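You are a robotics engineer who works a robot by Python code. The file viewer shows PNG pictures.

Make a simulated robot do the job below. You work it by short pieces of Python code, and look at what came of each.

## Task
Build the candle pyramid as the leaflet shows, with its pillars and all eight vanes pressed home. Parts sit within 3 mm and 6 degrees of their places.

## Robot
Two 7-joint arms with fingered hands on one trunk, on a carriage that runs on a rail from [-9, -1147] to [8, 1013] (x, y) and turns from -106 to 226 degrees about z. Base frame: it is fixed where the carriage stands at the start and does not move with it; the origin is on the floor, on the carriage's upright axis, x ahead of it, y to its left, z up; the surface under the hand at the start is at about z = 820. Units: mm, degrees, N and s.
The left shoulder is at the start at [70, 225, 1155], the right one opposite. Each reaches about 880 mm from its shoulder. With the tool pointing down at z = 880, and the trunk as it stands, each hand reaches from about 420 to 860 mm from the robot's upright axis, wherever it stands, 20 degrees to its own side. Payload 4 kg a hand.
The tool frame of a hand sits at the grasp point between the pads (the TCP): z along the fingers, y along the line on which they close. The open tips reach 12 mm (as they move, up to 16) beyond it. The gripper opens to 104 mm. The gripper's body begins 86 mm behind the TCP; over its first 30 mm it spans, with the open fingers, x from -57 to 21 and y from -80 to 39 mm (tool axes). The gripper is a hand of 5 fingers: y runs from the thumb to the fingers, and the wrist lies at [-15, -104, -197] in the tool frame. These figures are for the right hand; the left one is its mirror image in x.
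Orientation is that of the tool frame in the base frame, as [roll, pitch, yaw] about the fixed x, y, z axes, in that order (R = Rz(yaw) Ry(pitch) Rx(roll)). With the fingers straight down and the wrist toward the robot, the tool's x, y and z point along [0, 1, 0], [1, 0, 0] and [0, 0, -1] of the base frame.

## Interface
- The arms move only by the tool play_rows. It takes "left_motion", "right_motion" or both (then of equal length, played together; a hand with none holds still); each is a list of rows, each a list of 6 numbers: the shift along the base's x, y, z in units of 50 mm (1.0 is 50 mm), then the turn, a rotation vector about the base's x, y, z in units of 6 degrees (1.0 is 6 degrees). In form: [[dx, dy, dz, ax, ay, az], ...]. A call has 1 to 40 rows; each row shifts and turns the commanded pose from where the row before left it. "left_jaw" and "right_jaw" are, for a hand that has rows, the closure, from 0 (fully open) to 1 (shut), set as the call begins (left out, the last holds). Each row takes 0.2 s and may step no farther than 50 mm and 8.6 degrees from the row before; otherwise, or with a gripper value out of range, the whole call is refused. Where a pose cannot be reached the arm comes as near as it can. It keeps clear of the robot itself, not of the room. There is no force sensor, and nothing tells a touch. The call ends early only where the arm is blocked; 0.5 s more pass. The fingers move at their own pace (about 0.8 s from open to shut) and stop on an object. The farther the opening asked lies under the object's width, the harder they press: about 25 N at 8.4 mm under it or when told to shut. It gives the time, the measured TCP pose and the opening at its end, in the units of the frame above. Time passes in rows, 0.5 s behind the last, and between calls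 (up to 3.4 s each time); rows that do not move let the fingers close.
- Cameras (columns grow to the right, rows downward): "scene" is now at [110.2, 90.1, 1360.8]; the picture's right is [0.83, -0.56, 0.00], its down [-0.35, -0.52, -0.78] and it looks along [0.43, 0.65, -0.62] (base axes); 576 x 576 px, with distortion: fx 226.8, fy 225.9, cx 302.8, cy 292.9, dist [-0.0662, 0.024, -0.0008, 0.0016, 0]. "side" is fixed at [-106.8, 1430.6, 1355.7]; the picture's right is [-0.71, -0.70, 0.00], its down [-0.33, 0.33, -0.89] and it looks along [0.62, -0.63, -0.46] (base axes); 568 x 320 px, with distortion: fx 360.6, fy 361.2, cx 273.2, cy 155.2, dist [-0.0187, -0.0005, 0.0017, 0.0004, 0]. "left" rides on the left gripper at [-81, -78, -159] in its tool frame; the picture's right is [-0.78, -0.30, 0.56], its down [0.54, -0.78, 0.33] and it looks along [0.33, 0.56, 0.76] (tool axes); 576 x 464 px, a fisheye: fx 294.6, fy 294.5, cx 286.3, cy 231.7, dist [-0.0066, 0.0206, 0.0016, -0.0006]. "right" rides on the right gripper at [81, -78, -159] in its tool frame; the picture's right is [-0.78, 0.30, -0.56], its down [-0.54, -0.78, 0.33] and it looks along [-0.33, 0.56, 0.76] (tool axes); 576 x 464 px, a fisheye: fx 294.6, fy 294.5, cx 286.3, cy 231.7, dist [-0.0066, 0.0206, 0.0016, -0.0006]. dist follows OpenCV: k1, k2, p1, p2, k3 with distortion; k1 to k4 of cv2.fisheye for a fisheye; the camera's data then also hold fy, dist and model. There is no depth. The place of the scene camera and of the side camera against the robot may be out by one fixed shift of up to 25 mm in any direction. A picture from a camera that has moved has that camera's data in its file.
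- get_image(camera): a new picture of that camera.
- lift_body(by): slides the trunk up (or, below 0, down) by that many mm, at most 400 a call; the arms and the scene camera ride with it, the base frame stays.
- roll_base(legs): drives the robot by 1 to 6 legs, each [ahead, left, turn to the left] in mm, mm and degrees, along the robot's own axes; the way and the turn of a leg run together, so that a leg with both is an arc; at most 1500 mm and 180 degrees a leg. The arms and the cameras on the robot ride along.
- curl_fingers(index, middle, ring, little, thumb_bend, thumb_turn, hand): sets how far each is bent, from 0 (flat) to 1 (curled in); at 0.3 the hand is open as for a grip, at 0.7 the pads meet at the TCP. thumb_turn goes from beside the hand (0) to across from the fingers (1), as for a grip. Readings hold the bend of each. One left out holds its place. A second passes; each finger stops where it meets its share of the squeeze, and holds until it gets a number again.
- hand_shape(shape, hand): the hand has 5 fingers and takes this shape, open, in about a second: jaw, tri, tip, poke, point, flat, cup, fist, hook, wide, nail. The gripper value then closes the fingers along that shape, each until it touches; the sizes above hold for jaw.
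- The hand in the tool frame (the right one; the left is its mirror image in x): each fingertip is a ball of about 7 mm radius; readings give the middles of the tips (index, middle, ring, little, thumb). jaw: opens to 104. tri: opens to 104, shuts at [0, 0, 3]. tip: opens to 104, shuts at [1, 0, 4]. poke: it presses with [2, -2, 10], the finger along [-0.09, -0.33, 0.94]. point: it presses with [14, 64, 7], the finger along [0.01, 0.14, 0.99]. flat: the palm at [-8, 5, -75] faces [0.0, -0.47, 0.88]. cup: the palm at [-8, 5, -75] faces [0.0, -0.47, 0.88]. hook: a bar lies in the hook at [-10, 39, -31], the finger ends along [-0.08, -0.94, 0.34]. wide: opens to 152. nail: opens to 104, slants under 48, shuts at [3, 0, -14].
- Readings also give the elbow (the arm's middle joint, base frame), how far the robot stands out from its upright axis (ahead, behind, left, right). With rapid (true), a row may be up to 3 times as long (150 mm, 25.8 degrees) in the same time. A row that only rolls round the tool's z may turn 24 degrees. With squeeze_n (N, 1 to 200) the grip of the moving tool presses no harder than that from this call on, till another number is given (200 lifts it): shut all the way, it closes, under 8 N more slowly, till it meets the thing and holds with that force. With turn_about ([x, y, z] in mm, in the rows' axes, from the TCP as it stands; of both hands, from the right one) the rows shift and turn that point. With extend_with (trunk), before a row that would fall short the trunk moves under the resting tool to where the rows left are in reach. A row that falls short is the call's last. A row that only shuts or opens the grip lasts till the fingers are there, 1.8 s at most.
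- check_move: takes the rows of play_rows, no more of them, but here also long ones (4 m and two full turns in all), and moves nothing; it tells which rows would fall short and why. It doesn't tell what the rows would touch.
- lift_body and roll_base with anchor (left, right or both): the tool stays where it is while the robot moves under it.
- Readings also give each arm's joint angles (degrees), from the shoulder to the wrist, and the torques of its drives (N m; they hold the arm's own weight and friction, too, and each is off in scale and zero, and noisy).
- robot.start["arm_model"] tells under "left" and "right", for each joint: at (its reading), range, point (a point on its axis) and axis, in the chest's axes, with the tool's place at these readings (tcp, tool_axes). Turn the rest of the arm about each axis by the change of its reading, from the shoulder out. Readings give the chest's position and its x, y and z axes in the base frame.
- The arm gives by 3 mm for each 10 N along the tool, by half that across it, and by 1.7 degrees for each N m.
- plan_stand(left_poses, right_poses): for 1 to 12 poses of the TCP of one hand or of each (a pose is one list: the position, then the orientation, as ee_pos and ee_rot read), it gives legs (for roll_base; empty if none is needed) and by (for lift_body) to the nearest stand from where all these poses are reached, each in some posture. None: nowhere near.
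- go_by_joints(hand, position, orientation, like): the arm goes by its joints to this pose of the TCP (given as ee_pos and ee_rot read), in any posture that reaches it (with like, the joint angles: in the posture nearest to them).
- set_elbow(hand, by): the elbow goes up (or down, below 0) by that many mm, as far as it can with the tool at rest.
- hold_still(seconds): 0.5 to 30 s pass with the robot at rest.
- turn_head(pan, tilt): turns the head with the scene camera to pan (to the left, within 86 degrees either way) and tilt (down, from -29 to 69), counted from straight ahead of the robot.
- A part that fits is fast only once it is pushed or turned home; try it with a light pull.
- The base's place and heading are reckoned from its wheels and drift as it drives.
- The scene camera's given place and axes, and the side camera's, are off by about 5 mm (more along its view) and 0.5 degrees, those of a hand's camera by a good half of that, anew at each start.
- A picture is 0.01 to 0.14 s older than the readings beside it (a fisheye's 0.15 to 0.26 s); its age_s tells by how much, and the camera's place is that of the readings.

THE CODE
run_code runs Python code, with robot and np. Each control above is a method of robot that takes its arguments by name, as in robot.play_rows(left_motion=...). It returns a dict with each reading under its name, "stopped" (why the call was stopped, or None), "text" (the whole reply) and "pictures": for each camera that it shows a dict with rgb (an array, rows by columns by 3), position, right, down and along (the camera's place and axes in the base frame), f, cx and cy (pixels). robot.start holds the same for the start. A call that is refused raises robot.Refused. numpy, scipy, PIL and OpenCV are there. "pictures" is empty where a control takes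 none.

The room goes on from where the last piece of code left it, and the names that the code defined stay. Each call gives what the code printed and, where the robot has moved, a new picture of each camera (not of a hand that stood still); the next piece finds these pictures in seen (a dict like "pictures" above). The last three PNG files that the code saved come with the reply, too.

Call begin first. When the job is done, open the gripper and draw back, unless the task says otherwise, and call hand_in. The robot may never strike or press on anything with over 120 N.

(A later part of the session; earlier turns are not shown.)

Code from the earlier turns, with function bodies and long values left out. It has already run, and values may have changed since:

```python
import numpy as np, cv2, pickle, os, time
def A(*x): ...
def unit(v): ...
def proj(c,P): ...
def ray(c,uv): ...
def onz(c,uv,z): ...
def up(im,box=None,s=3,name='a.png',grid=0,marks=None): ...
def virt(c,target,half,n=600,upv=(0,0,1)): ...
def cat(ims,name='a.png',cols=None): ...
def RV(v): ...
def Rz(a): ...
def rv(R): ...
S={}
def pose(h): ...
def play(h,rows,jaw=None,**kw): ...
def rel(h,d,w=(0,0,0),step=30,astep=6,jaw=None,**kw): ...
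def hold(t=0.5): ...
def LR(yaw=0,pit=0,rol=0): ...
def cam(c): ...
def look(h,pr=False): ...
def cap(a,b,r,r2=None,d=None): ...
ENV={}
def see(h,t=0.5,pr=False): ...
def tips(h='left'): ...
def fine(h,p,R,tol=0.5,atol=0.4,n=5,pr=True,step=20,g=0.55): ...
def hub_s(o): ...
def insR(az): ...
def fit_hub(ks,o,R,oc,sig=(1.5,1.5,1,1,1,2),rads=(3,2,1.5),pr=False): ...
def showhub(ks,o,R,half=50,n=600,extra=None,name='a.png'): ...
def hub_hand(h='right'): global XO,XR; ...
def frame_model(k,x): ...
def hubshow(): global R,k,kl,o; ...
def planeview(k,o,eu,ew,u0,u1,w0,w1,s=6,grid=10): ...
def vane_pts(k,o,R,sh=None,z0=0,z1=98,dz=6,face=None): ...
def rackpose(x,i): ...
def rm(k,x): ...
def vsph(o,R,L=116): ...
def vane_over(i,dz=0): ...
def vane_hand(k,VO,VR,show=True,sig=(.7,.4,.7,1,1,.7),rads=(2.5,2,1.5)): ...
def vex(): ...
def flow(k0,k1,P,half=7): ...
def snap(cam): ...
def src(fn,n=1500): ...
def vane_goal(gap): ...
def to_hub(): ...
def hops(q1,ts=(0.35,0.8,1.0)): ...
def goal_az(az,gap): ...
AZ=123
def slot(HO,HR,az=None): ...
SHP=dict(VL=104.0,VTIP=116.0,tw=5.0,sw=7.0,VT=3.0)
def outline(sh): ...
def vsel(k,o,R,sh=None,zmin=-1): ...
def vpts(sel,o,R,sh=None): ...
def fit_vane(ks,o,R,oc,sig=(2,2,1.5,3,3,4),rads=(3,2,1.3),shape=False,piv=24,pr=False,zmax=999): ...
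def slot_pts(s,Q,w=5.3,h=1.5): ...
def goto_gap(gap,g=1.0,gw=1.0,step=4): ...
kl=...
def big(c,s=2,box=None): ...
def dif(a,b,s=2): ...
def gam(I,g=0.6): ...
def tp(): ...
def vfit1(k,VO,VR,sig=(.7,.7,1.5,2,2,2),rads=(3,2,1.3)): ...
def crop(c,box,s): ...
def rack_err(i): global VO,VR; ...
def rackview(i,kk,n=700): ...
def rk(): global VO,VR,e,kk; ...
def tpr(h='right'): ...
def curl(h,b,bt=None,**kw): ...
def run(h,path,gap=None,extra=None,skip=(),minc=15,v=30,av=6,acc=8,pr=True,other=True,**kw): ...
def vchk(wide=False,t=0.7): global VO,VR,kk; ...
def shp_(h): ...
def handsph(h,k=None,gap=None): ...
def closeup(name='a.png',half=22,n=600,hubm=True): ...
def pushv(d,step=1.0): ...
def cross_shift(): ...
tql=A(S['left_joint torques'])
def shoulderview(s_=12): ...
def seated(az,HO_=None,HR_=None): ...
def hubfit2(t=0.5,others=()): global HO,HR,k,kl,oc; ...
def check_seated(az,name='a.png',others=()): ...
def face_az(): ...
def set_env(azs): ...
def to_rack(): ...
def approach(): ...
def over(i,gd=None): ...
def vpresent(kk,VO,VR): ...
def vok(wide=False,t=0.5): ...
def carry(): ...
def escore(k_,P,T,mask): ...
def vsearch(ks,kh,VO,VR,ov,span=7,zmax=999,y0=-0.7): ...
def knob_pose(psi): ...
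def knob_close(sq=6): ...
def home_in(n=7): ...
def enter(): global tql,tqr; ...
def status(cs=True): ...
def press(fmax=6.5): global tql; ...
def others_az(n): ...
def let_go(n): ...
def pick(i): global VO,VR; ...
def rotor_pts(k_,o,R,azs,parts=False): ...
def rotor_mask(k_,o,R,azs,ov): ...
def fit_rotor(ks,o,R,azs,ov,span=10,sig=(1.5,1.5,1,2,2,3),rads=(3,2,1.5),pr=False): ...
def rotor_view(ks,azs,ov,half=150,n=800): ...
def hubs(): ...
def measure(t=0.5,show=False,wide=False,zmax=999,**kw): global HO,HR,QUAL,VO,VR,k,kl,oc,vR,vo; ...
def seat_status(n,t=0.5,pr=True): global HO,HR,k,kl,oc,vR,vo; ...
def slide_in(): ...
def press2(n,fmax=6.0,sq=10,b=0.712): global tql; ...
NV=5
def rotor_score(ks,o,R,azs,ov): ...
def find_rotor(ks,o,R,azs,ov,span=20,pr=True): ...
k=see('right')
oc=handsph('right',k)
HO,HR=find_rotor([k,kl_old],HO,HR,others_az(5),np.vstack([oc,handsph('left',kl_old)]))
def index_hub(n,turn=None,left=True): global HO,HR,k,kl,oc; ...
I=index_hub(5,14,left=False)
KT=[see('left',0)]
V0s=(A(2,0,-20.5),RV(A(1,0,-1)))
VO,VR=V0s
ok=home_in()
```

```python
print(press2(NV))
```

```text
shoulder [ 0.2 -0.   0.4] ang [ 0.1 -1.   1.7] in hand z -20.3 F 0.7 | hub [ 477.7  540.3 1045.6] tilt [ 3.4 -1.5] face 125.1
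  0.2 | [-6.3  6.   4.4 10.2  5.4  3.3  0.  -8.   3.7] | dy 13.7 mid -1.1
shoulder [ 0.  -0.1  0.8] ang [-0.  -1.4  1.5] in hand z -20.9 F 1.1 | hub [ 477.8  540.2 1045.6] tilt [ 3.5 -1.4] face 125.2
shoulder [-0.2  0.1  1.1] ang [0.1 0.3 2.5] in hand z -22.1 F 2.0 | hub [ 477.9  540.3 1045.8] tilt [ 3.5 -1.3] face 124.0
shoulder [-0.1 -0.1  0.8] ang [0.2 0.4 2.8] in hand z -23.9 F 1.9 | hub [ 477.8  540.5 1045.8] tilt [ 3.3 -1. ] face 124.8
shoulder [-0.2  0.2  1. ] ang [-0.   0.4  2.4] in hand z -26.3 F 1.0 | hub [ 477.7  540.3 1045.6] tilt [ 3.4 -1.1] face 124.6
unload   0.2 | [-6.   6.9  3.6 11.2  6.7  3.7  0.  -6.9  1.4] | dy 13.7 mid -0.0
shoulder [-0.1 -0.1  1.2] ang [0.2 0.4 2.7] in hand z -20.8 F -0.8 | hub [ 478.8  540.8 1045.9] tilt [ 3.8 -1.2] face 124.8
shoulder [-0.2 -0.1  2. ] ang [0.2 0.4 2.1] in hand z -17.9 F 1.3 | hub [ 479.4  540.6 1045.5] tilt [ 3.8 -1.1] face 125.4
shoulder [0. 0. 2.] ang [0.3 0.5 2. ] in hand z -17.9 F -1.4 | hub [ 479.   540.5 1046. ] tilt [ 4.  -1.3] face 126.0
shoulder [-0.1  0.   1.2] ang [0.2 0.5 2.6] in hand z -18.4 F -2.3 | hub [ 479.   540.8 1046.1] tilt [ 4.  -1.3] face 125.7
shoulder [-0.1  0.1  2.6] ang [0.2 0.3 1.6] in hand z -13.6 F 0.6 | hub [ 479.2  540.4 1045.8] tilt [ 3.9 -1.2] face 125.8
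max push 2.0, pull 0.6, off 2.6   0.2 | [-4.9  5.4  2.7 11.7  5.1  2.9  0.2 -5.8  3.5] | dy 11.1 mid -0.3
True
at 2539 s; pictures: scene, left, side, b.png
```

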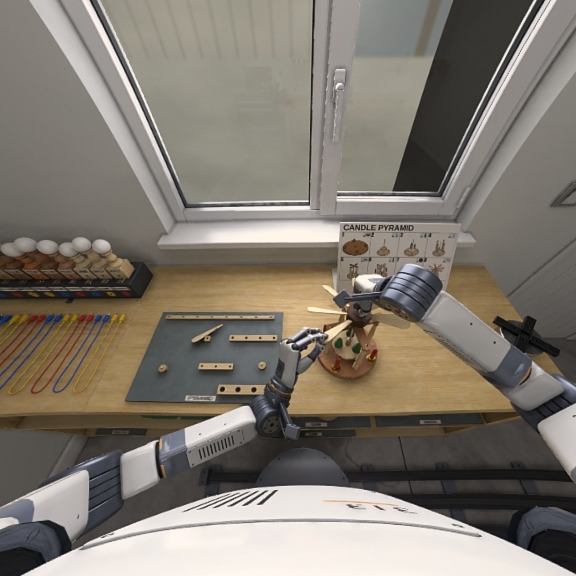

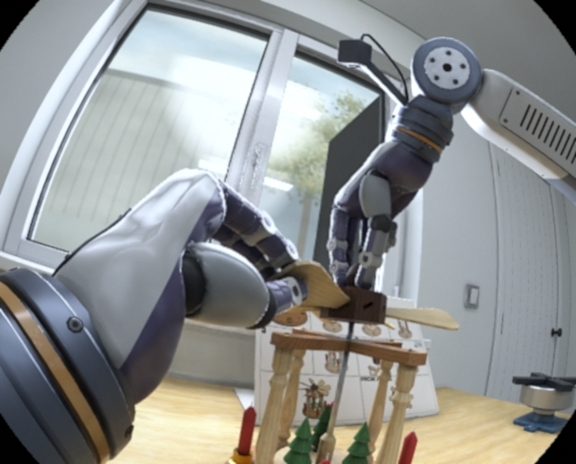

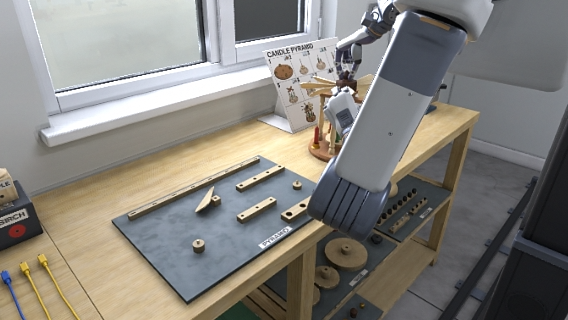

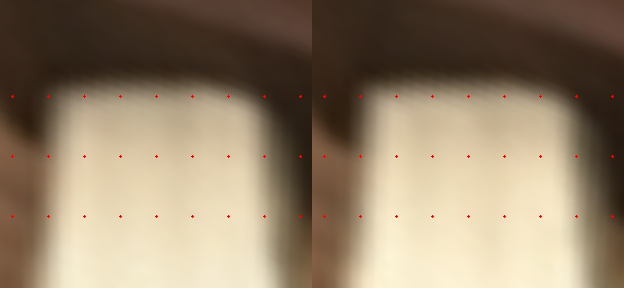

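```python
r,I=let_go(NV); cat(I,'b.png'); print(tp(),tpr(),cross_shift())
for i in range(2): seat_status(NV)
cat(rotor_view([kl,k],others_az(NV)+[AZ],oc),'a.png')
```

```text
shoulder [-0.1 -0.1  0.1] ang [0.1 0.2 2.9] in hand z 28.6 F -4.4 | hub [ 479.4  540.5 1045.9] tilt [ 4.  -1.4] face 125.4
 15.8 | [ -6.2  15.8   3.9  12.2  15.3   4.4   0.7 -15.7   3.5] | dy 31.2 mid -0.1  11.7 | [  6.   13.1   5.4 -12.5  15.2   5.6  -1.  -12.1   3.6] | dy 26.2 mid 1.0[0.64, 0.63, 0.95, 0.96, 0.68, 1.0]fingers [-0.67  0.88 -0.63]
shoulder [-0.1 -0.1  0.2] ang [0.  0.1 2.8] in hand z 28.7 F -3.3 | hub [ 479.3  540.4 1046. ] tilt [ 4.  -1.4] face 125.4
shoulder [-0.  -0.1  0.1] ang [0.2 0.2 3. ] in hand z 28.6 F -3.6 | hub [ 479.3  540.4 1045.9] tilt [ 3.9 -1.4] face 125.4
at 2545 s; pictures: scene, left, side, b.png, a.png
```

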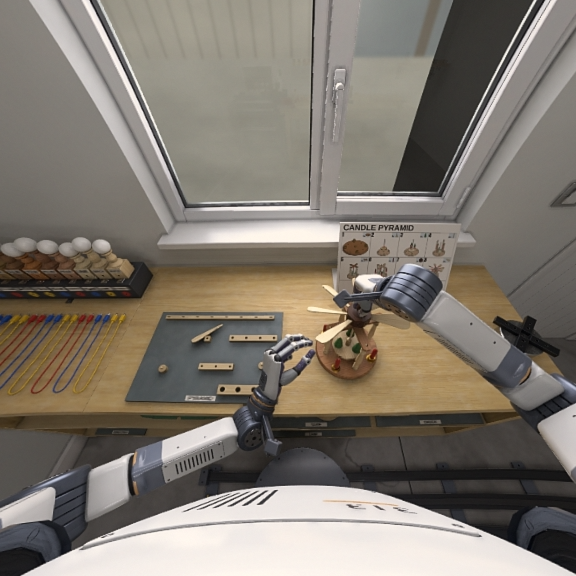

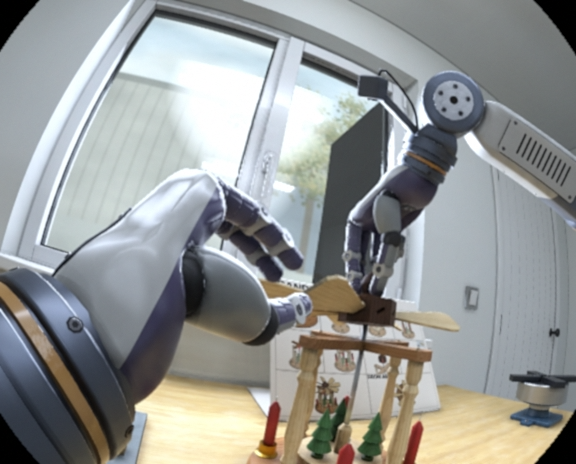

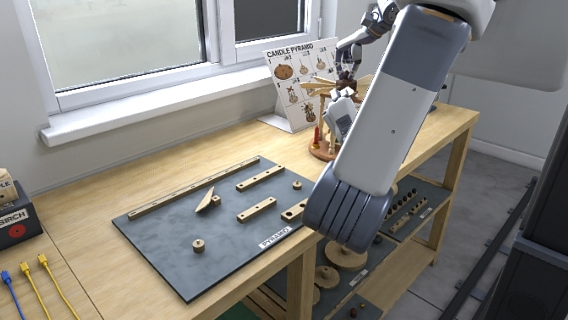

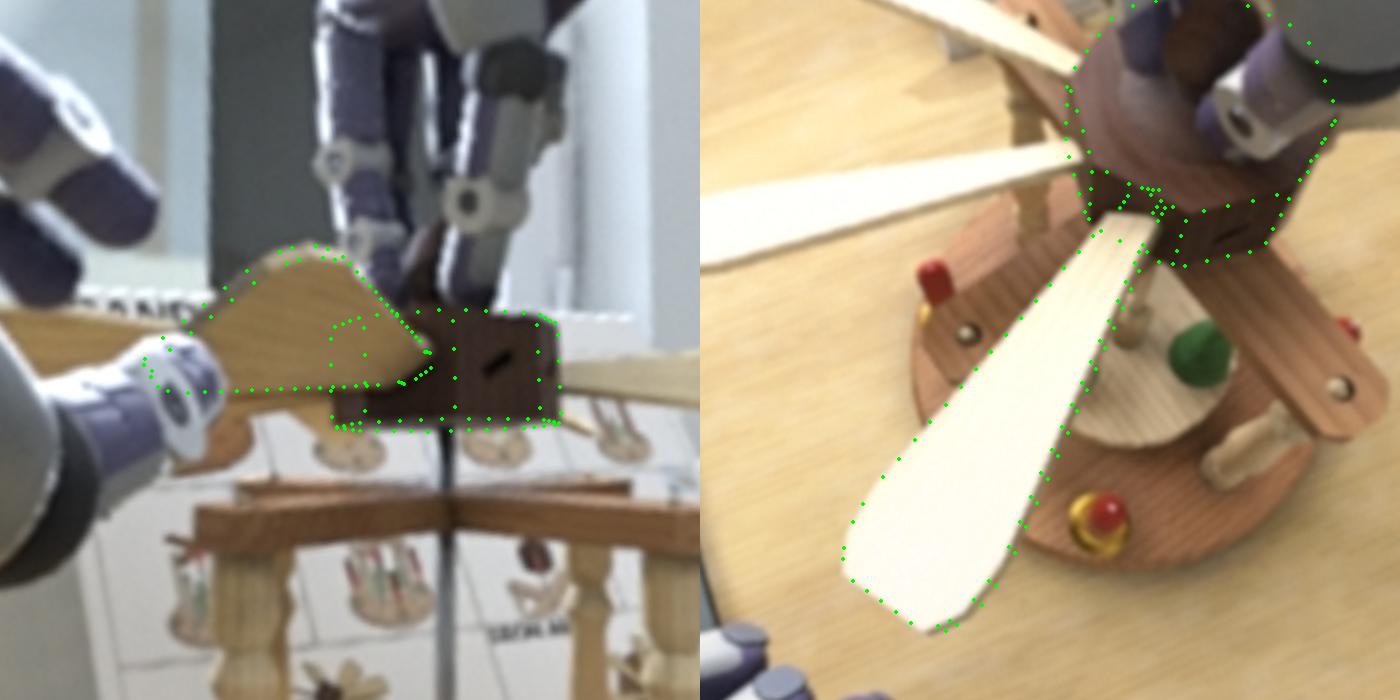

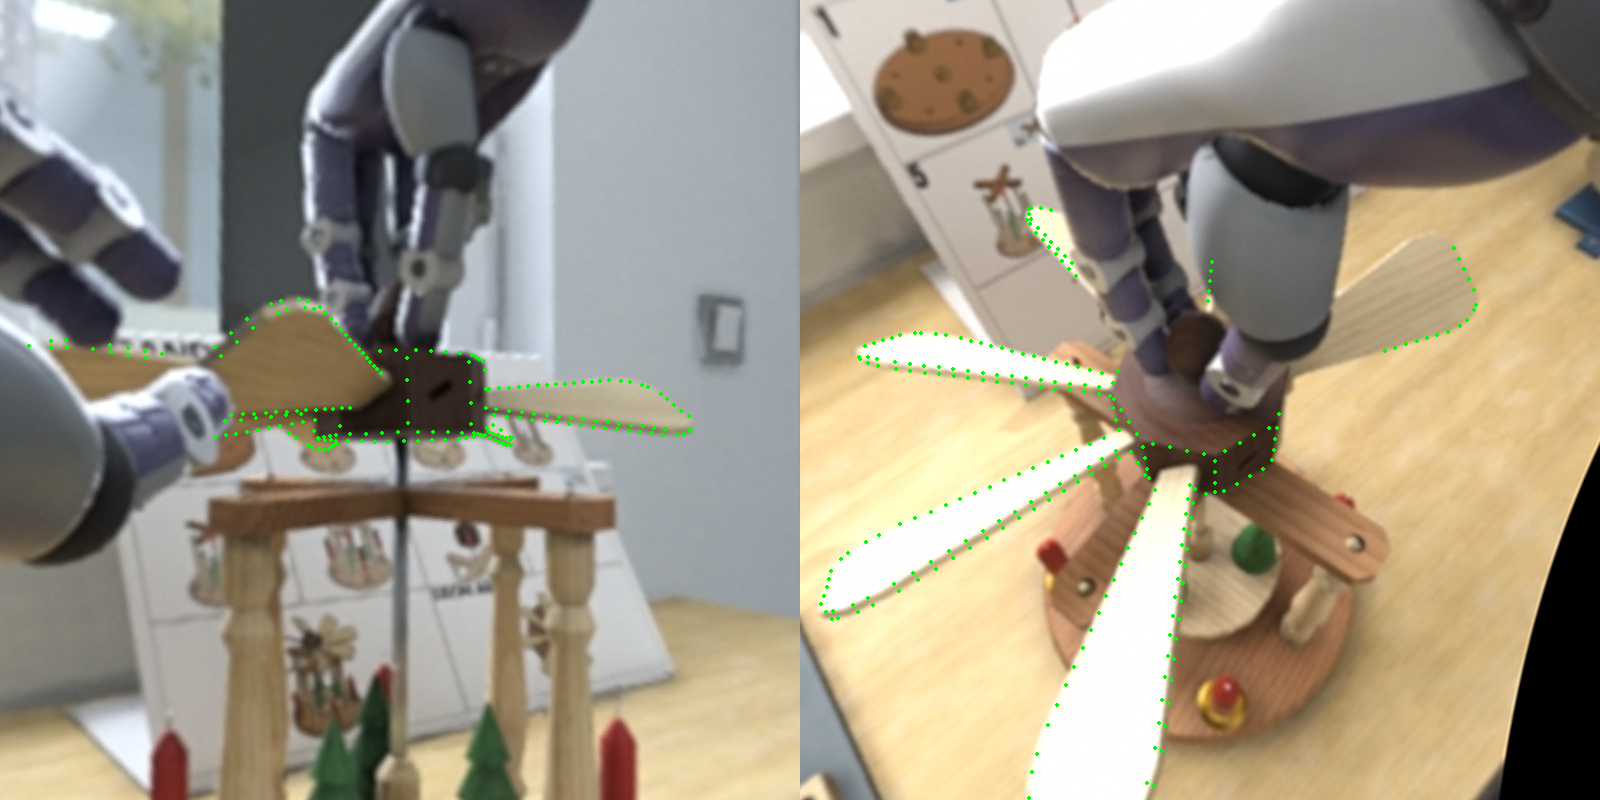

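```python
def end_push(n,fmax=6.0):
    global tql
    play('left',[[0]*6],None,squeeze_n=12); curl('left',0.70); print(tp())
    o0,Q=seated(AZ); t_=tips('left'); y0=((t_[1]+t_[4])/2+t_[7])/2
    p=o0-Q@A(2,y0,14); fine('left',p,Q,tol=0.5,n=4,step=4)
    rel('left',Q[:,2]*2.5,step=1.5); hold(0.5); tql=A(S['left_joint torques']); seat_status(n); fs=[]
    for i in range(9):
        pushv(1.5); off,w,f,z=seat_status(n); fs.append(f)
        if f>fmax or z<2: break
    print(tp()); I=[shoulderview(),up(virt(kl,vo+vR[:,2]*20,50,500),None,1,None),up(virt(k,vo+vR[:,2]*20,50,500),None,1,None)]
    pushv(-12,2); r=seat_status(n); I.append(shoulderview()); cat(I,'b.png')
    return max(fs),r
print(end_push(NV))
```

```text
1.3 | [-6.1  6.8  4.1 11.1  6.4  4.6  0.5 -7.9  3.2] | dy 14.5 mid -0.7
fine left 4 at [ 391.81  660.59 1042.32] err [-0.04  0.13  0.21] [ 0.31 -0.21 -0.25]
shoulder [-0.3  0.4  0.6] ang [-0.1 -0.6  0.1] in hand z 10.7 F 0.3 | hub [ 479.4  540.5 1045.9] tilt [ 4.  -1.3] face 125.3
shoulder [-0.2  0.4  1.1] ang [-0.1 -0.4 -0.3] in hand z 11.3 F -0.1 | hub [ 479.5  540.5 1045.8] tilt [ 4.1 -1.3] face 125.3
shoulder [-0.   0.4  0.7] ang [-0.3 -0.4 -0.4] in hand z 8.9 F 1.5 | hub [ 479.6  540.6 1045.6] tilt [ 4.  -1.2] face 125.6
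shoulder [-0.2  0.4  0.9] ang [-0.3 -0.5 -0.4] in hand z 8.3 F 1.2 | hub [ 479.5  540.5 1045.8] tilt [ 4.1 -1.2] face 125.7
shoulder [-0.3  0.3  1.3] ang [-0.  -0.5 -0.2] in hand z 6.2 F 1.9 | hub [ 479.5  540.5 1045.9] tilt [ 4.1 -1.3] face 125.9
shoulder [-0.3  0.   1.9] ang [ 0.3 -0.2  1.3] in hand z 6.1 F 2.0 | hub [ 479.4  540.2 1045.9] tilt [ 3.8 -1.2] face 126.4
shoulder [-0.1 -0.   2.4] ang [0.3 0.4 2.2] in hand z 5.4 F 4.8 | hub [ 479.6  540.3 1045.9] tilt [ 4.1 -1.3] face 126.4
shoulder [-0.1 -0.1  2.5] ang [0.4 0.4 2. ] in hand z 5.2 F 4.9 | hub [ 479.7  540.  1045.7] tilt [ 4.1 -1.3] face 126.6
shoulder [-0.2 -0.   2.3] ang [0.2 0.2 1.8] in hand z 1.3 F 2.3 | hub [ 479.7  540.1 1045.7] tilt [ 4.1 -1.3] face 126.1
  3.5 | [-6.3  7.3  4.7 10.6  8.5  4.5 -0.2 -9.7  2.8] | dy 17.6 mid -0.9
shoulder [-0.3  0.3  0.3] ang [-0.1 -0.7  0.1] in hand z 11.6 F 1.3 | hub [ 479.6  540.2 1045.7] tilt [ 4.1 -1.3] face 126.0
(np.float64(4.873733307748744), (array([-0.26,  0.35,  0.32]), array([-0.12, -0.67,  0.09]), np.float64(1.2844518651183379), np.float64(11.591728744165081)))
at 2567 s; pictures: scene, left, side, b.png
```

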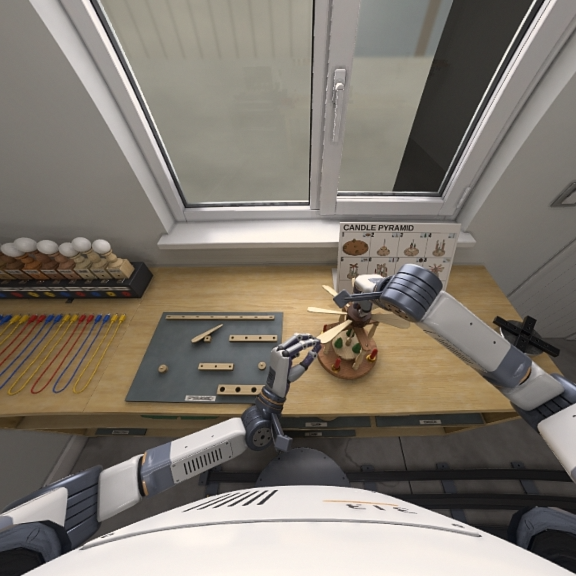

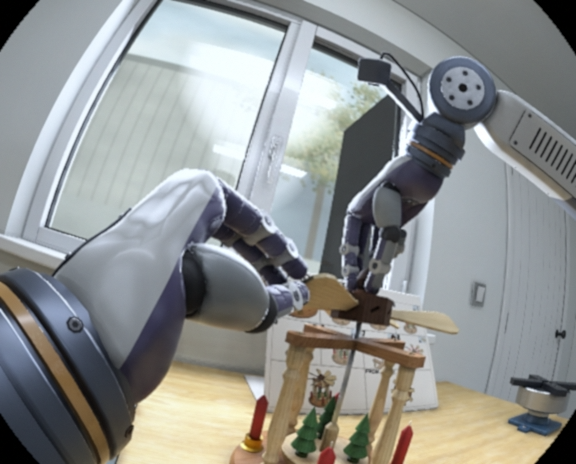

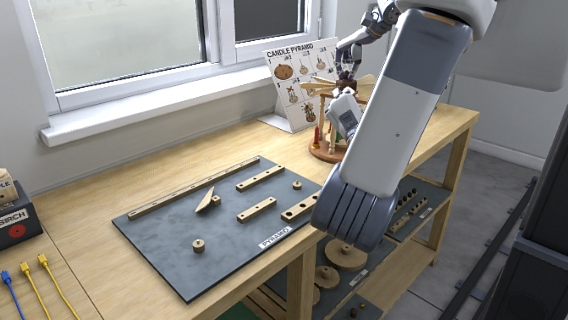

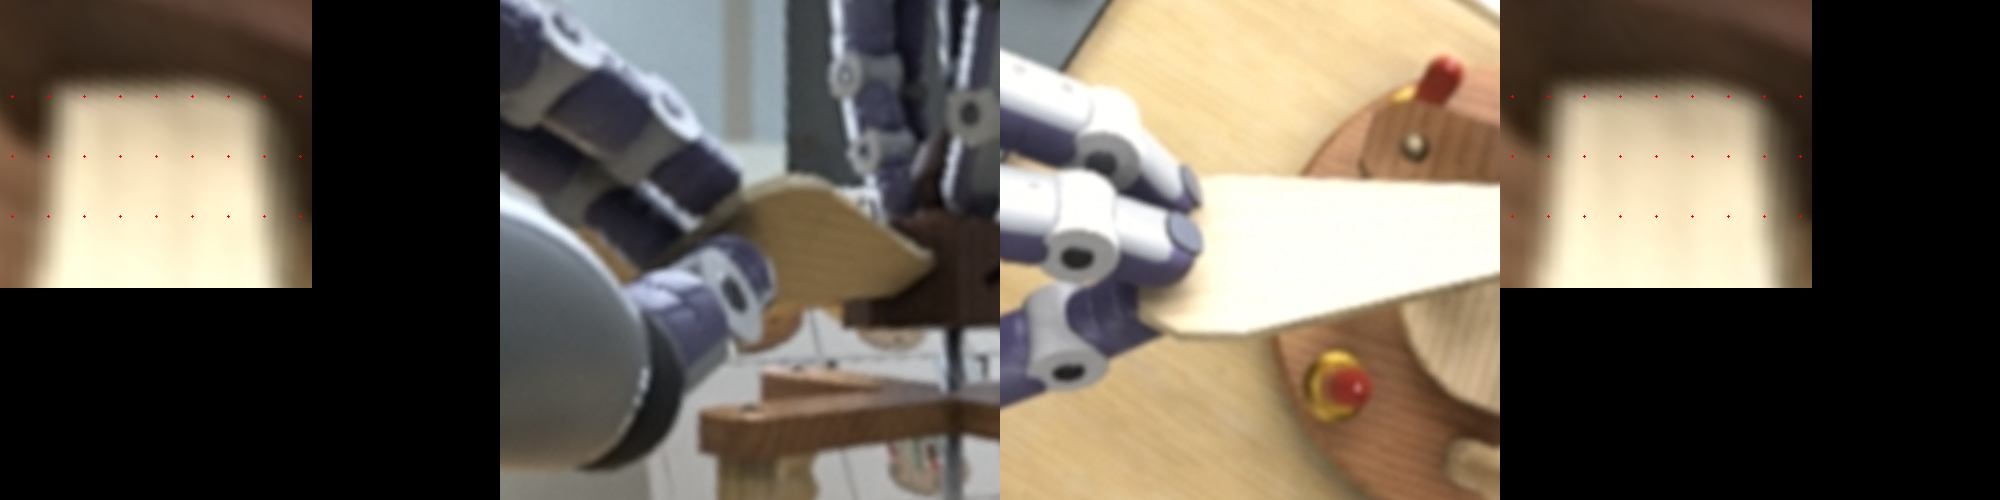

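```python
NV=6
play('left',[[0]*6],None,squeeze_n=3); curl('left',0.64)
s,Q=slot(HO,HR); p,R=pose('left'); rel('left',-Q[:,2]*(165-(s-p)@Q[:,2]),step=10)
cat(index_hub(NV),'b.png')
to_rack(); KT.append(see('left'))
print(list(ENV))
```

```text
[15778, 15701, 15630, 15563, 15394]
hub [ 479.1  539.1 1046. ] tilt [ 3.  -3.8] face 130.3  12.1 | [  7.3  13.8   4.9 -11.4  17.1   5.1  -0.1 -13.1   2.7] | dy 28.6 mid 1.2[0.64, 0.61, 0.95, 0.96, 0.67, 1.0]fingers
0.3 [25.1, 63.9, -59.9, 112.0, 47.1, 19.2, 43.2] 15.7
0.7 [36.5, 67.0, -53.1, 120.0, 48.8, -34.0, 47.8] 15.7
1.0 [45.4, 69.6, -48.7, 125.9, 48.9, -73.4, 52.7] 15.7
['plate', 'cups', 'box', 'jig', 'shaft', 'treeA', 'treeB', 'treeC', 'P0', 'P2', 'P1', 'P3', 'cross', 'C0', 'C1', 'C3', 'C2', 'hub', 'holder', 'peg', 'holder2', 'sidecam', 'V0', 'V1', 'V2', 'V3', 'V4', 'V5']
at 2595 s; pictures: scene, left, side, b.png
```

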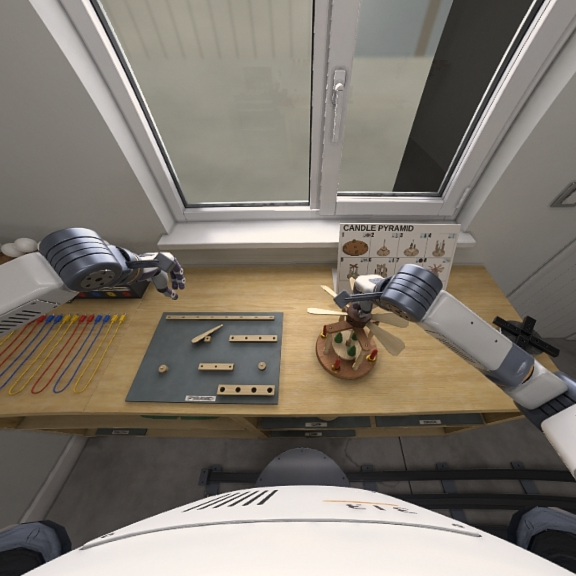

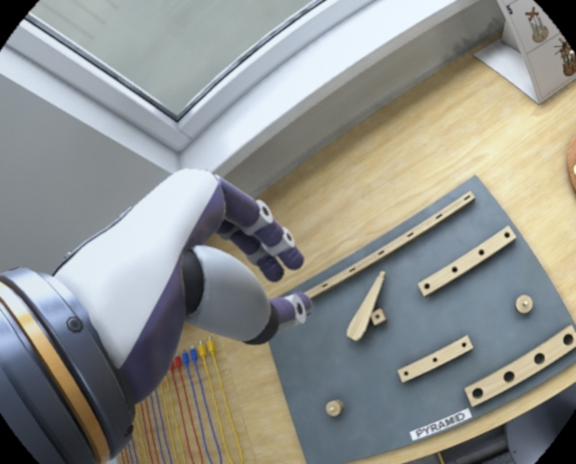

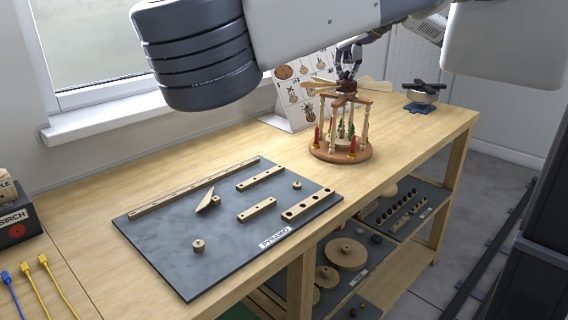

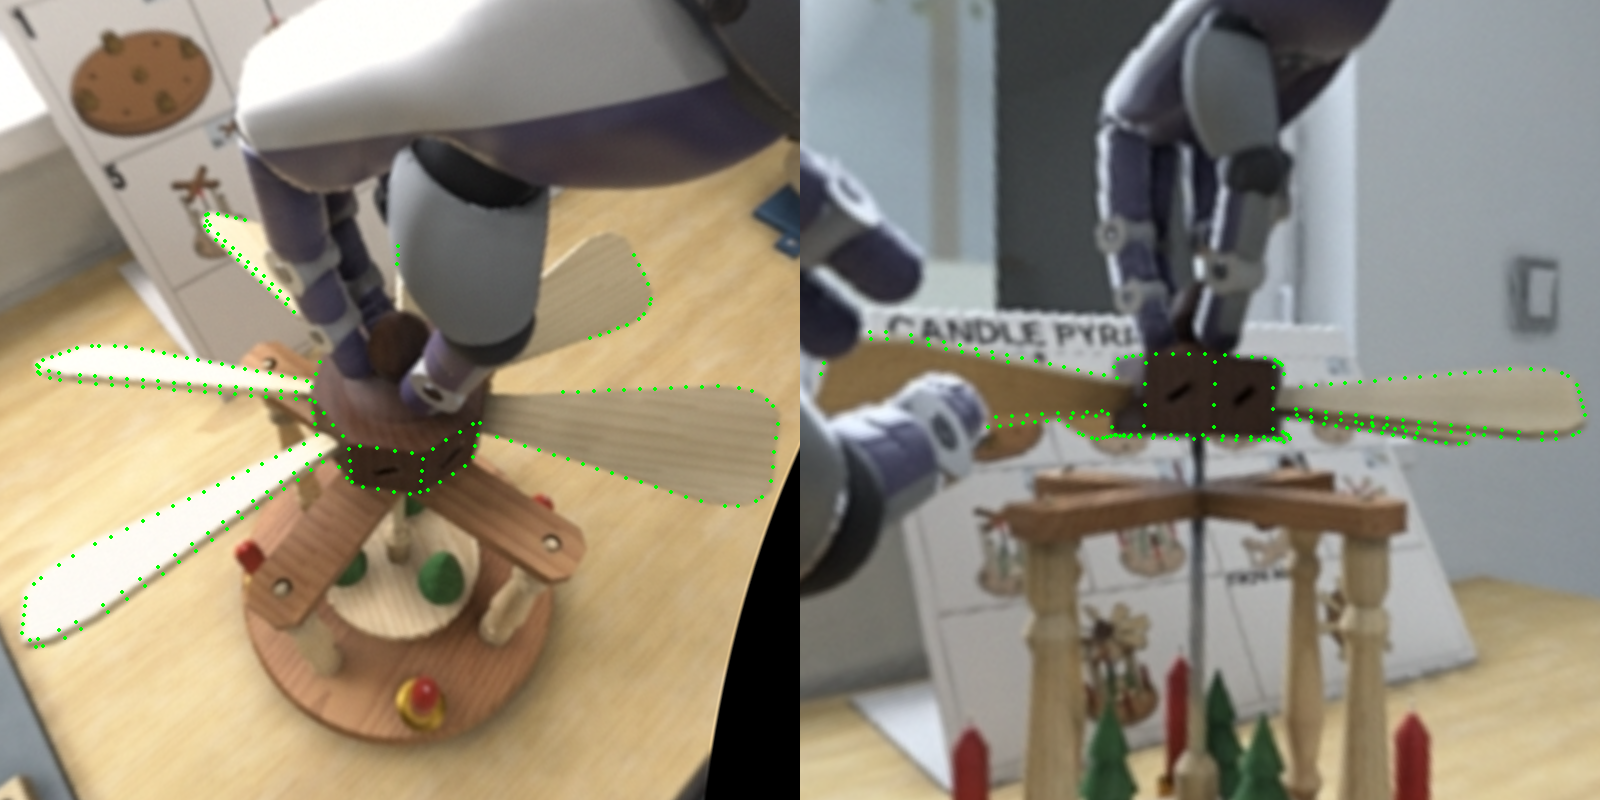

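```python
for n in ['run','stages','sim','look','virt','up','onz','LR','insR','snap']: src(n)
c=A(540,990,838)
ksd=look('side')
cat([up(virt(kk_,c,75,600),None,1,None) for kk_ in (KT[0],KT[1],ksd)],'a.png')
```

```text
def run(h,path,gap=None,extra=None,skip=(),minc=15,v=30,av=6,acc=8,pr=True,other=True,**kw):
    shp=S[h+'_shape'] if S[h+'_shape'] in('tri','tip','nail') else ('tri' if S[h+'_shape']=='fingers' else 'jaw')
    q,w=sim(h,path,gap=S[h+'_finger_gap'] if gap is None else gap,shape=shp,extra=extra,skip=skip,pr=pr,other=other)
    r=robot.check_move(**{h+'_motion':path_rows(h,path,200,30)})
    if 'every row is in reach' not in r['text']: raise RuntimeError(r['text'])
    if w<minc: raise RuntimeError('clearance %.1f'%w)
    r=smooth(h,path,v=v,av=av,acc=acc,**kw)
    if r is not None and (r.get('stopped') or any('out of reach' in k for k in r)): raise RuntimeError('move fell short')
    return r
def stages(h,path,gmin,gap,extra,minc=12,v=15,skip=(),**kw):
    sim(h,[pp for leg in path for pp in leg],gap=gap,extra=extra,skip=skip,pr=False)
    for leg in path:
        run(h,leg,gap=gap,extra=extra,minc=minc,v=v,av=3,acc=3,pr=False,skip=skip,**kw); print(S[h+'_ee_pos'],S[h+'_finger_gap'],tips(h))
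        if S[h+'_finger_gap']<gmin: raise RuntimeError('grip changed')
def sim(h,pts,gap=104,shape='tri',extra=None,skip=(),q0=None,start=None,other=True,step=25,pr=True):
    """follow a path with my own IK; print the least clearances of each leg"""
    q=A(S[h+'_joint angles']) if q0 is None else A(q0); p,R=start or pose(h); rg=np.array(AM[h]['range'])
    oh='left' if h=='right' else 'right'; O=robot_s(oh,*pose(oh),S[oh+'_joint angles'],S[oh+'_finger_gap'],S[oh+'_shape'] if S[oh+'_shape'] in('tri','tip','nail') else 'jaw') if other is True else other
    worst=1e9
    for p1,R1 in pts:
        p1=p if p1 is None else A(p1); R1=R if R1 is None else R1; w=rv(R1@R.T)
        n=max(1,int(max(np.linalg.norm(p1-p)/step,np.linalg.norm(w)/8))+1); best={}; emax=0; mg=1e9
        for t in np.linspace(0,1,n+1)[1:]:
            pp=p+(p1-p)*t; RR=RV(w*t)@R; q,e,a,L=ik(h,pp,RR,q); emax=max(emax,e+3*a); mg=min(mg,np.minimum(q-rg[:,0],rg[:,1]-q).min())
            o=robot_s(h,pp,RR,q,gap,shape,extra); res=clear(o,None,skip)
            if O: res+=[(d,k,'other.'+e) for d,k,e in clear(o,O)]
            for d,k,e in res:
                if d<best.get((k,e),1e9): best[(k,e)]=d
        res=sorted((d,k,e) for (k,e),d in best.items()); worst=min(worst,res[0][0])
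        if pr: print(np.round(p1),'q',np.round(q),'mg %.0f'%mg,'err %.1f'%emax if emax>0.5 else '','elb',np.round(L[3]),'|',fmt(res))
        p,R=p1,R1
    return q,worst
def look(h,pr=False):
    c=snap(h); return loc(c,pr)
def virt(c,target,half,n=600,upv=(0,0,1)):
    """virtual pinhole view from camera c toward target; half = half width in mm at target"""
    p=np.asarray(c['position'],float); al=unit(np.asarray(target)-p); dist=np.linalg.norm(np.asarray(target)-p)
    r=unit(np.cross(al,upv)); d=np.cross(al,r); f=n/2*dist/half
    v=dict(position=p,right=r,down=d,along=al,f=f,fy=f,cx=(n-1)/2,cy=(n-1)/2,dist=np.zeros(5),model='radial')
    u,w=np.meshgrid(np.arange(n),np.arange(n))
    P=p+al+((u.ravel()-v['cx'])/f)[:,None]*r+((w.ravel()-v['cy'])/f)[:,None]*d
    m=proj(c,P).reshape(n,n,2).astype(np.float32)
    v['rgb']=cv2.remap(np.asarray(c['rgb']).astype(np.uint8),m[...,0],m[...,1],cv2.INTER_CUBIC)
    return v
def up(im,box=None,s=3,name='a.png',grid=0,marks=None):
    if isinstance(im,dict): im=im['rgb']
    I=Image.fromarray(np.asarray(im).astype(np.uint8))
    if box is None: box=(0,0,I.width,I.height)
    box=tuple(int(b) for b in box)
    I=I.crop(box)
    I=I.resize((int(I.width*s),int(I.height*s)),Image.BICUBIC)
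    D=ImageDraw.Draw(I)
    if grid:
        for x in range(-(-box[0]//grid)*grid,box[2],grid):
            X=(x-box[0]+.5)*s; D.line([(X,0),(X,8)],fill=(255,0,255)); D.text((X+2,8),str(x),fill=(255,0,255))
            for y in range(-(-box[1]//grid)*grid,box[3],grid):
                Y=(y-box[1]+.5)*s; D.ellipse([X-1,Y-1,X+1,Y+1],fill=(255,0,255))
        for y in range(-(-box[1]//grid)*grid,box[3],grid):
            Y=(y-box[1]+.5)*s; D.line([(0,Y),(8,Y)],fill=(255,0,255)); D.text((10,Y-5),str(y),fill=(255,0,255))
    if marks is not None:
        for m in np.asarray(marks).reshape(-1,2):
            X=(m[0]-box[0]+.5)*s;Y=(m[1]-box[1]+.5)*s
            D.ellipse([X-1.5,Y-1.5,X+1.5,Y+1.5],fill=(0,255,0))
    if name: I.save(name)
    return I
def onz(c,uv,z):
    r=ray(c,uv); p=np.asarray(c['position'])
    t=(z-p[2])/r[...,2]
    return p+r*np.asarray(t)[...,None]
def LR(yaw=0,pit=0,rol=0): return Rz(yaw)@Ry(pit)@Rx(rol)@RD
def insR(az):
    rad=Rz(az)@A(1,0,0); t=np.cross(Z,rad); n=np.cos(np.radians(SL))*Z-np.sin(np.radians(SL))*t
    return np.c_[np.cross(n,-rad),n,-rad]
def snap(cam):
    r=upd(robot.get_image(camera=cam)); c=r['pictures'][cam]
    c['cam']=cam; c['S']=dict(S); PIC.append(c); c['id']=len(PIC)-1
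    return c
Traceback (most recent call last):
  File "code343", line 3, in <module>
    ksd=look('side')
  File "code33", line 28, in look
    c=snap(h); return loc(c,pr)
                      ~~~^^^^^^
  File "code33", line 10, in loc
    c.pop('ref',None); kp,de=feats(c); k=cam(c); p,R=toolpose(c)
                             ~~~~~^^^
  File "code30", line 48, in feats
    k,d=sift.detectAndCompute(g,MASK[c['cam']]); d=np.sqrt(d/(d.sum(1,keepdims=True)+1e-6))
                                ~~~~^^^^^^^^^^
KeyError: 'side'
at 2595 s; pictures: none, as the robot has not moved
```

```python
c=A(540,990,838)
ksd=cam(snap('side'))
ENV['tv']=np.vstack([cap(A(520,1020,838),A(580,935,833),16,10)])
run('left',[(A(560,1080,960),LR(0))],minc=15); KT.append(see('left'))
run('left',[(A(620,1010,960),LR(0))],minc=15); KT.append(see('left'))
cat([up(virt(kk_,c,75,600),None,1,None) for kk_ in (KT[0],KT[1],KT[2],KT[3],ksd)],'a.png',3)
```

```text
Traceback (most recent call last):
  File "code344", line 2, in <module>
    ksd=cam(snap('side'))
KeyError: 'side_ee_pos'
at 2595 s; pictures: none, as the robot has not moved
```

```python
c=A(540,990,838)
ksd=snap('side')
ENV['tv']=np.vstack([cap(A(520,1020,838),A(580,935,833),16,10)])
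run('left',[(A(560,1080,960),LR(0))],minc=15); KT.append(see('left'))
run('left',[(A(620,1010,960),LR(0))],minc=15); KT.append(see('left'))
cat([up(virt(kk_,c,75,600),None,1,None) for kk_ in (KT[0],KT[1],KT[2],KT[3],ksd)],'a.png',3)
```

```text
[ 560. 1080.  960.] q [ 35.  65. -55.  97.  43. -45.  40.] mg 21  elb [ 175. 1224. 1241.] | thumb-tv 113; fing-tv 117; fing-tray 120
[ 620. 1010.  960.] q [ 41.  50. -55.  89.  38. -53.  40.] mg 48  elb [ 235. 1174. 1200.] | thumb-tv 110; fing-tv 119; fing-tray 121
at 2601 s; pictures: scene, left, side, a.png
```

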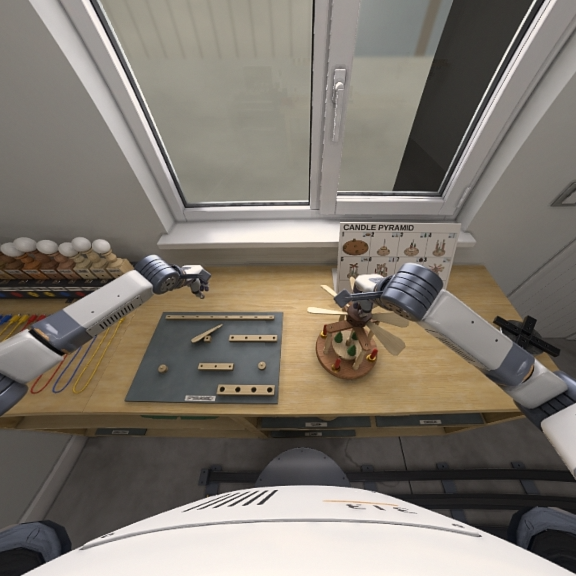

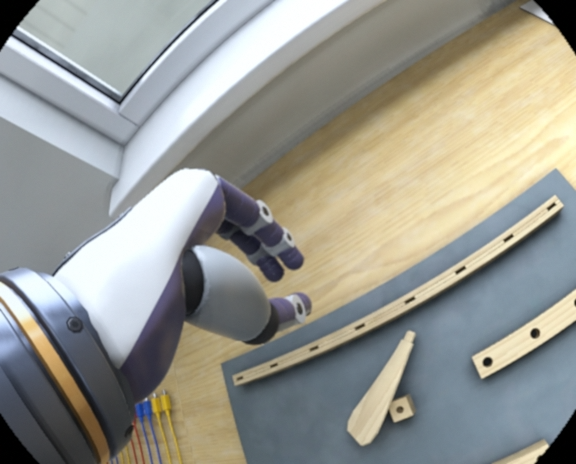

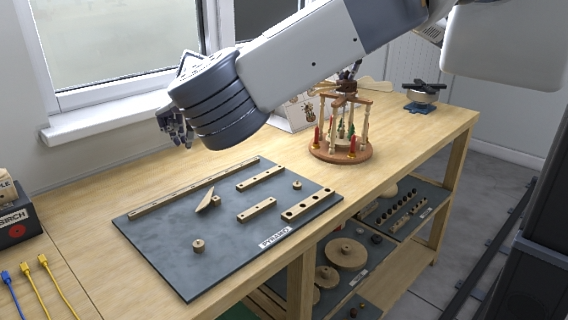

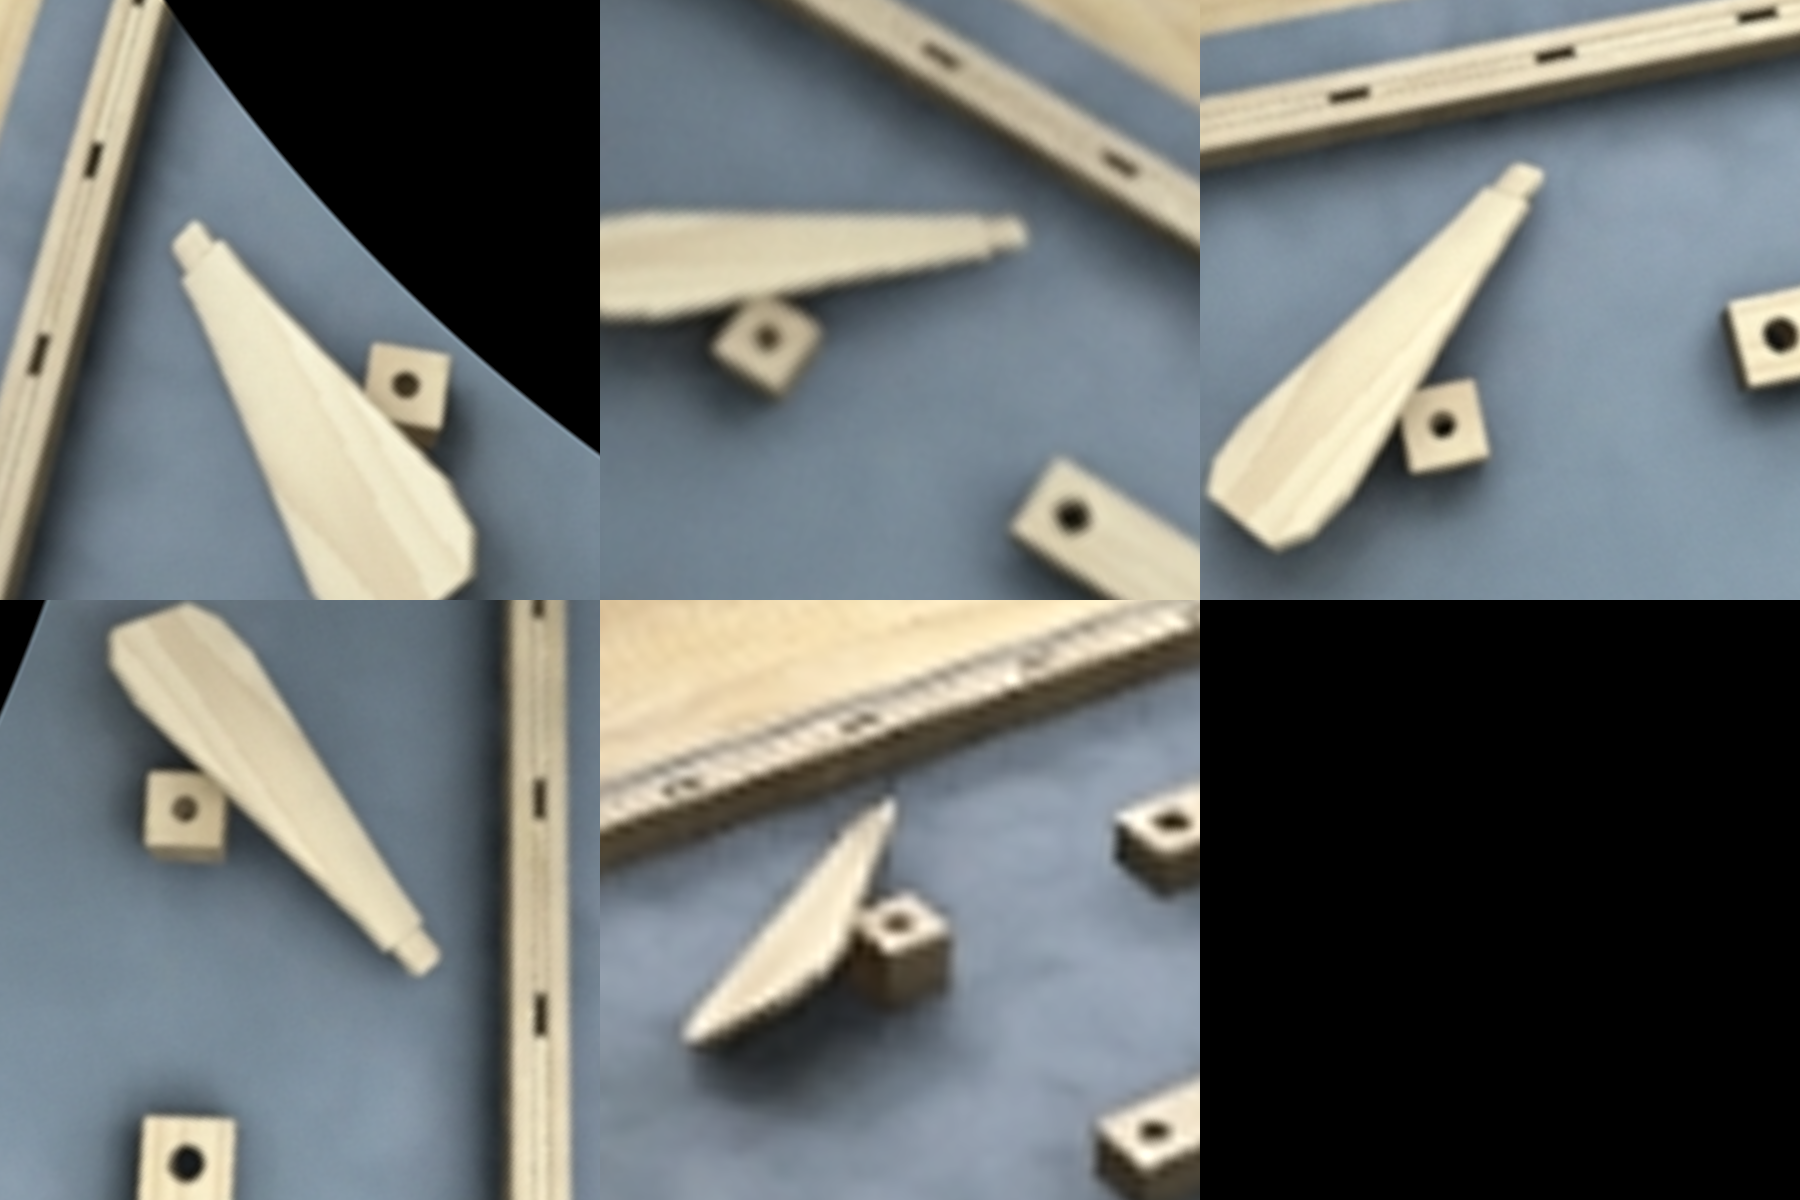

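```python
VS_=[virt(kk_,c,75,600) for kk_ in KT[:4]]
def tri2(obs):
    M=np.zeros((3,3)); b=np.zeros(3)
    for v,uv in obs:
        r=unit(ray(v,A(uv))); Pm=np.eye(3)-np.outer(r,r); M+=Pm; b+=Pm@v['position']
    return np.linalg.solve(M,b)
tip=tri2([(VS_[0],(184,231)),(VS_[1],(425,231)),(VS_[2],(332,169)),(VS_[3],(431,366))])
c1=tri2([(VS_[0],(476,572)),(VS_[2],(78,549)),(VS_[3],(110,32))])
c2=tri2([(VS_[2],(8,492)),(VS_[3],(186,3))])
print(tip,c1,c2)
o=(c1+c2)/2; z=unit(tip-o); x=c1-c2; x=unit(x-z*(x@z)); R=np.c_[x,np.cross(z,x),z]
far=np.array([[0,0,0,1.]])
TO,TR=fit_vane(KT[:4],o,R,far,sig=(3,3,3,5,5,10),rads=(5,3,2,1.5),pr=True)
TO,TR=fit_vane(KT[:4],TO,TR,far,sig=(3,3,3,5,5,10),rads=(2,1.5),pr=True)
print(TO,TR,TO+TR[:,2]*113.2)
P=outline(SHP)[0]; W=P@TR.T+TO; print('z range',W[:,2].min(),W[:,2].max()); print(SHP)
blk=[tri2([(VS_[0],a),(VS_[1],b),(VS_[2],cc),(VS_[3],d)]) for a,b,cc,d in [((405,384),(168,338),(242,424),(185,209))]]; print(blk)
print([np.round(onz(VS_[2],A(u),blk[0][2]),1) for u in ((275,379),(290,457),(212,473))])
cat([up(v,None,1,None,marks=proj(v,vpts(vsel(kk_,TO,TR),TO,TR)[0])) for kk_ in KT[:4] for v in [virt(kk_,TO+TR[:,2]*55,70,600)]],'a.png',2)
```

```text
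[573.32 974.18 833.95] [ 491.34 1052.47  854.54] [ 508.56 1068.07  840.85]
fit [-1.53  1.36 -0.15  0.87  1.03 -7.21] sd [0.2  0.27 0.12 0.29 0.26 0.34] n 215 med 0.22
fit [-0.06  0.08 -0.    0.07  0.06  0.06] sd [0.23 0.24 0.12 0.27 0.28 0.34] n 218 med 0.22
[ 500.24 1061.12  845.11] [[-0.57 -0.52  0.64]
 [-0.55 -0.34 -0.76]
 [ 0.61 -0.79 -0.1 ]] [572.77 974.89 834.2 ]
z range 830.2867920365895 856.6295478863402
{'VL': 103.3, 'VTIP': 113.2, 'tw': 5.1, 'sw': 7.0, 'VT': 2.7}
[array([ 511.59, 1010.25,  846.64])]
[array([ 520.5, 1000.4,  846.6]), array([ 501.7, 1000.9,  846.6]), array([ 502.1, 1019.6,  846.6])]
at 2601 s; pictures: a.png
```

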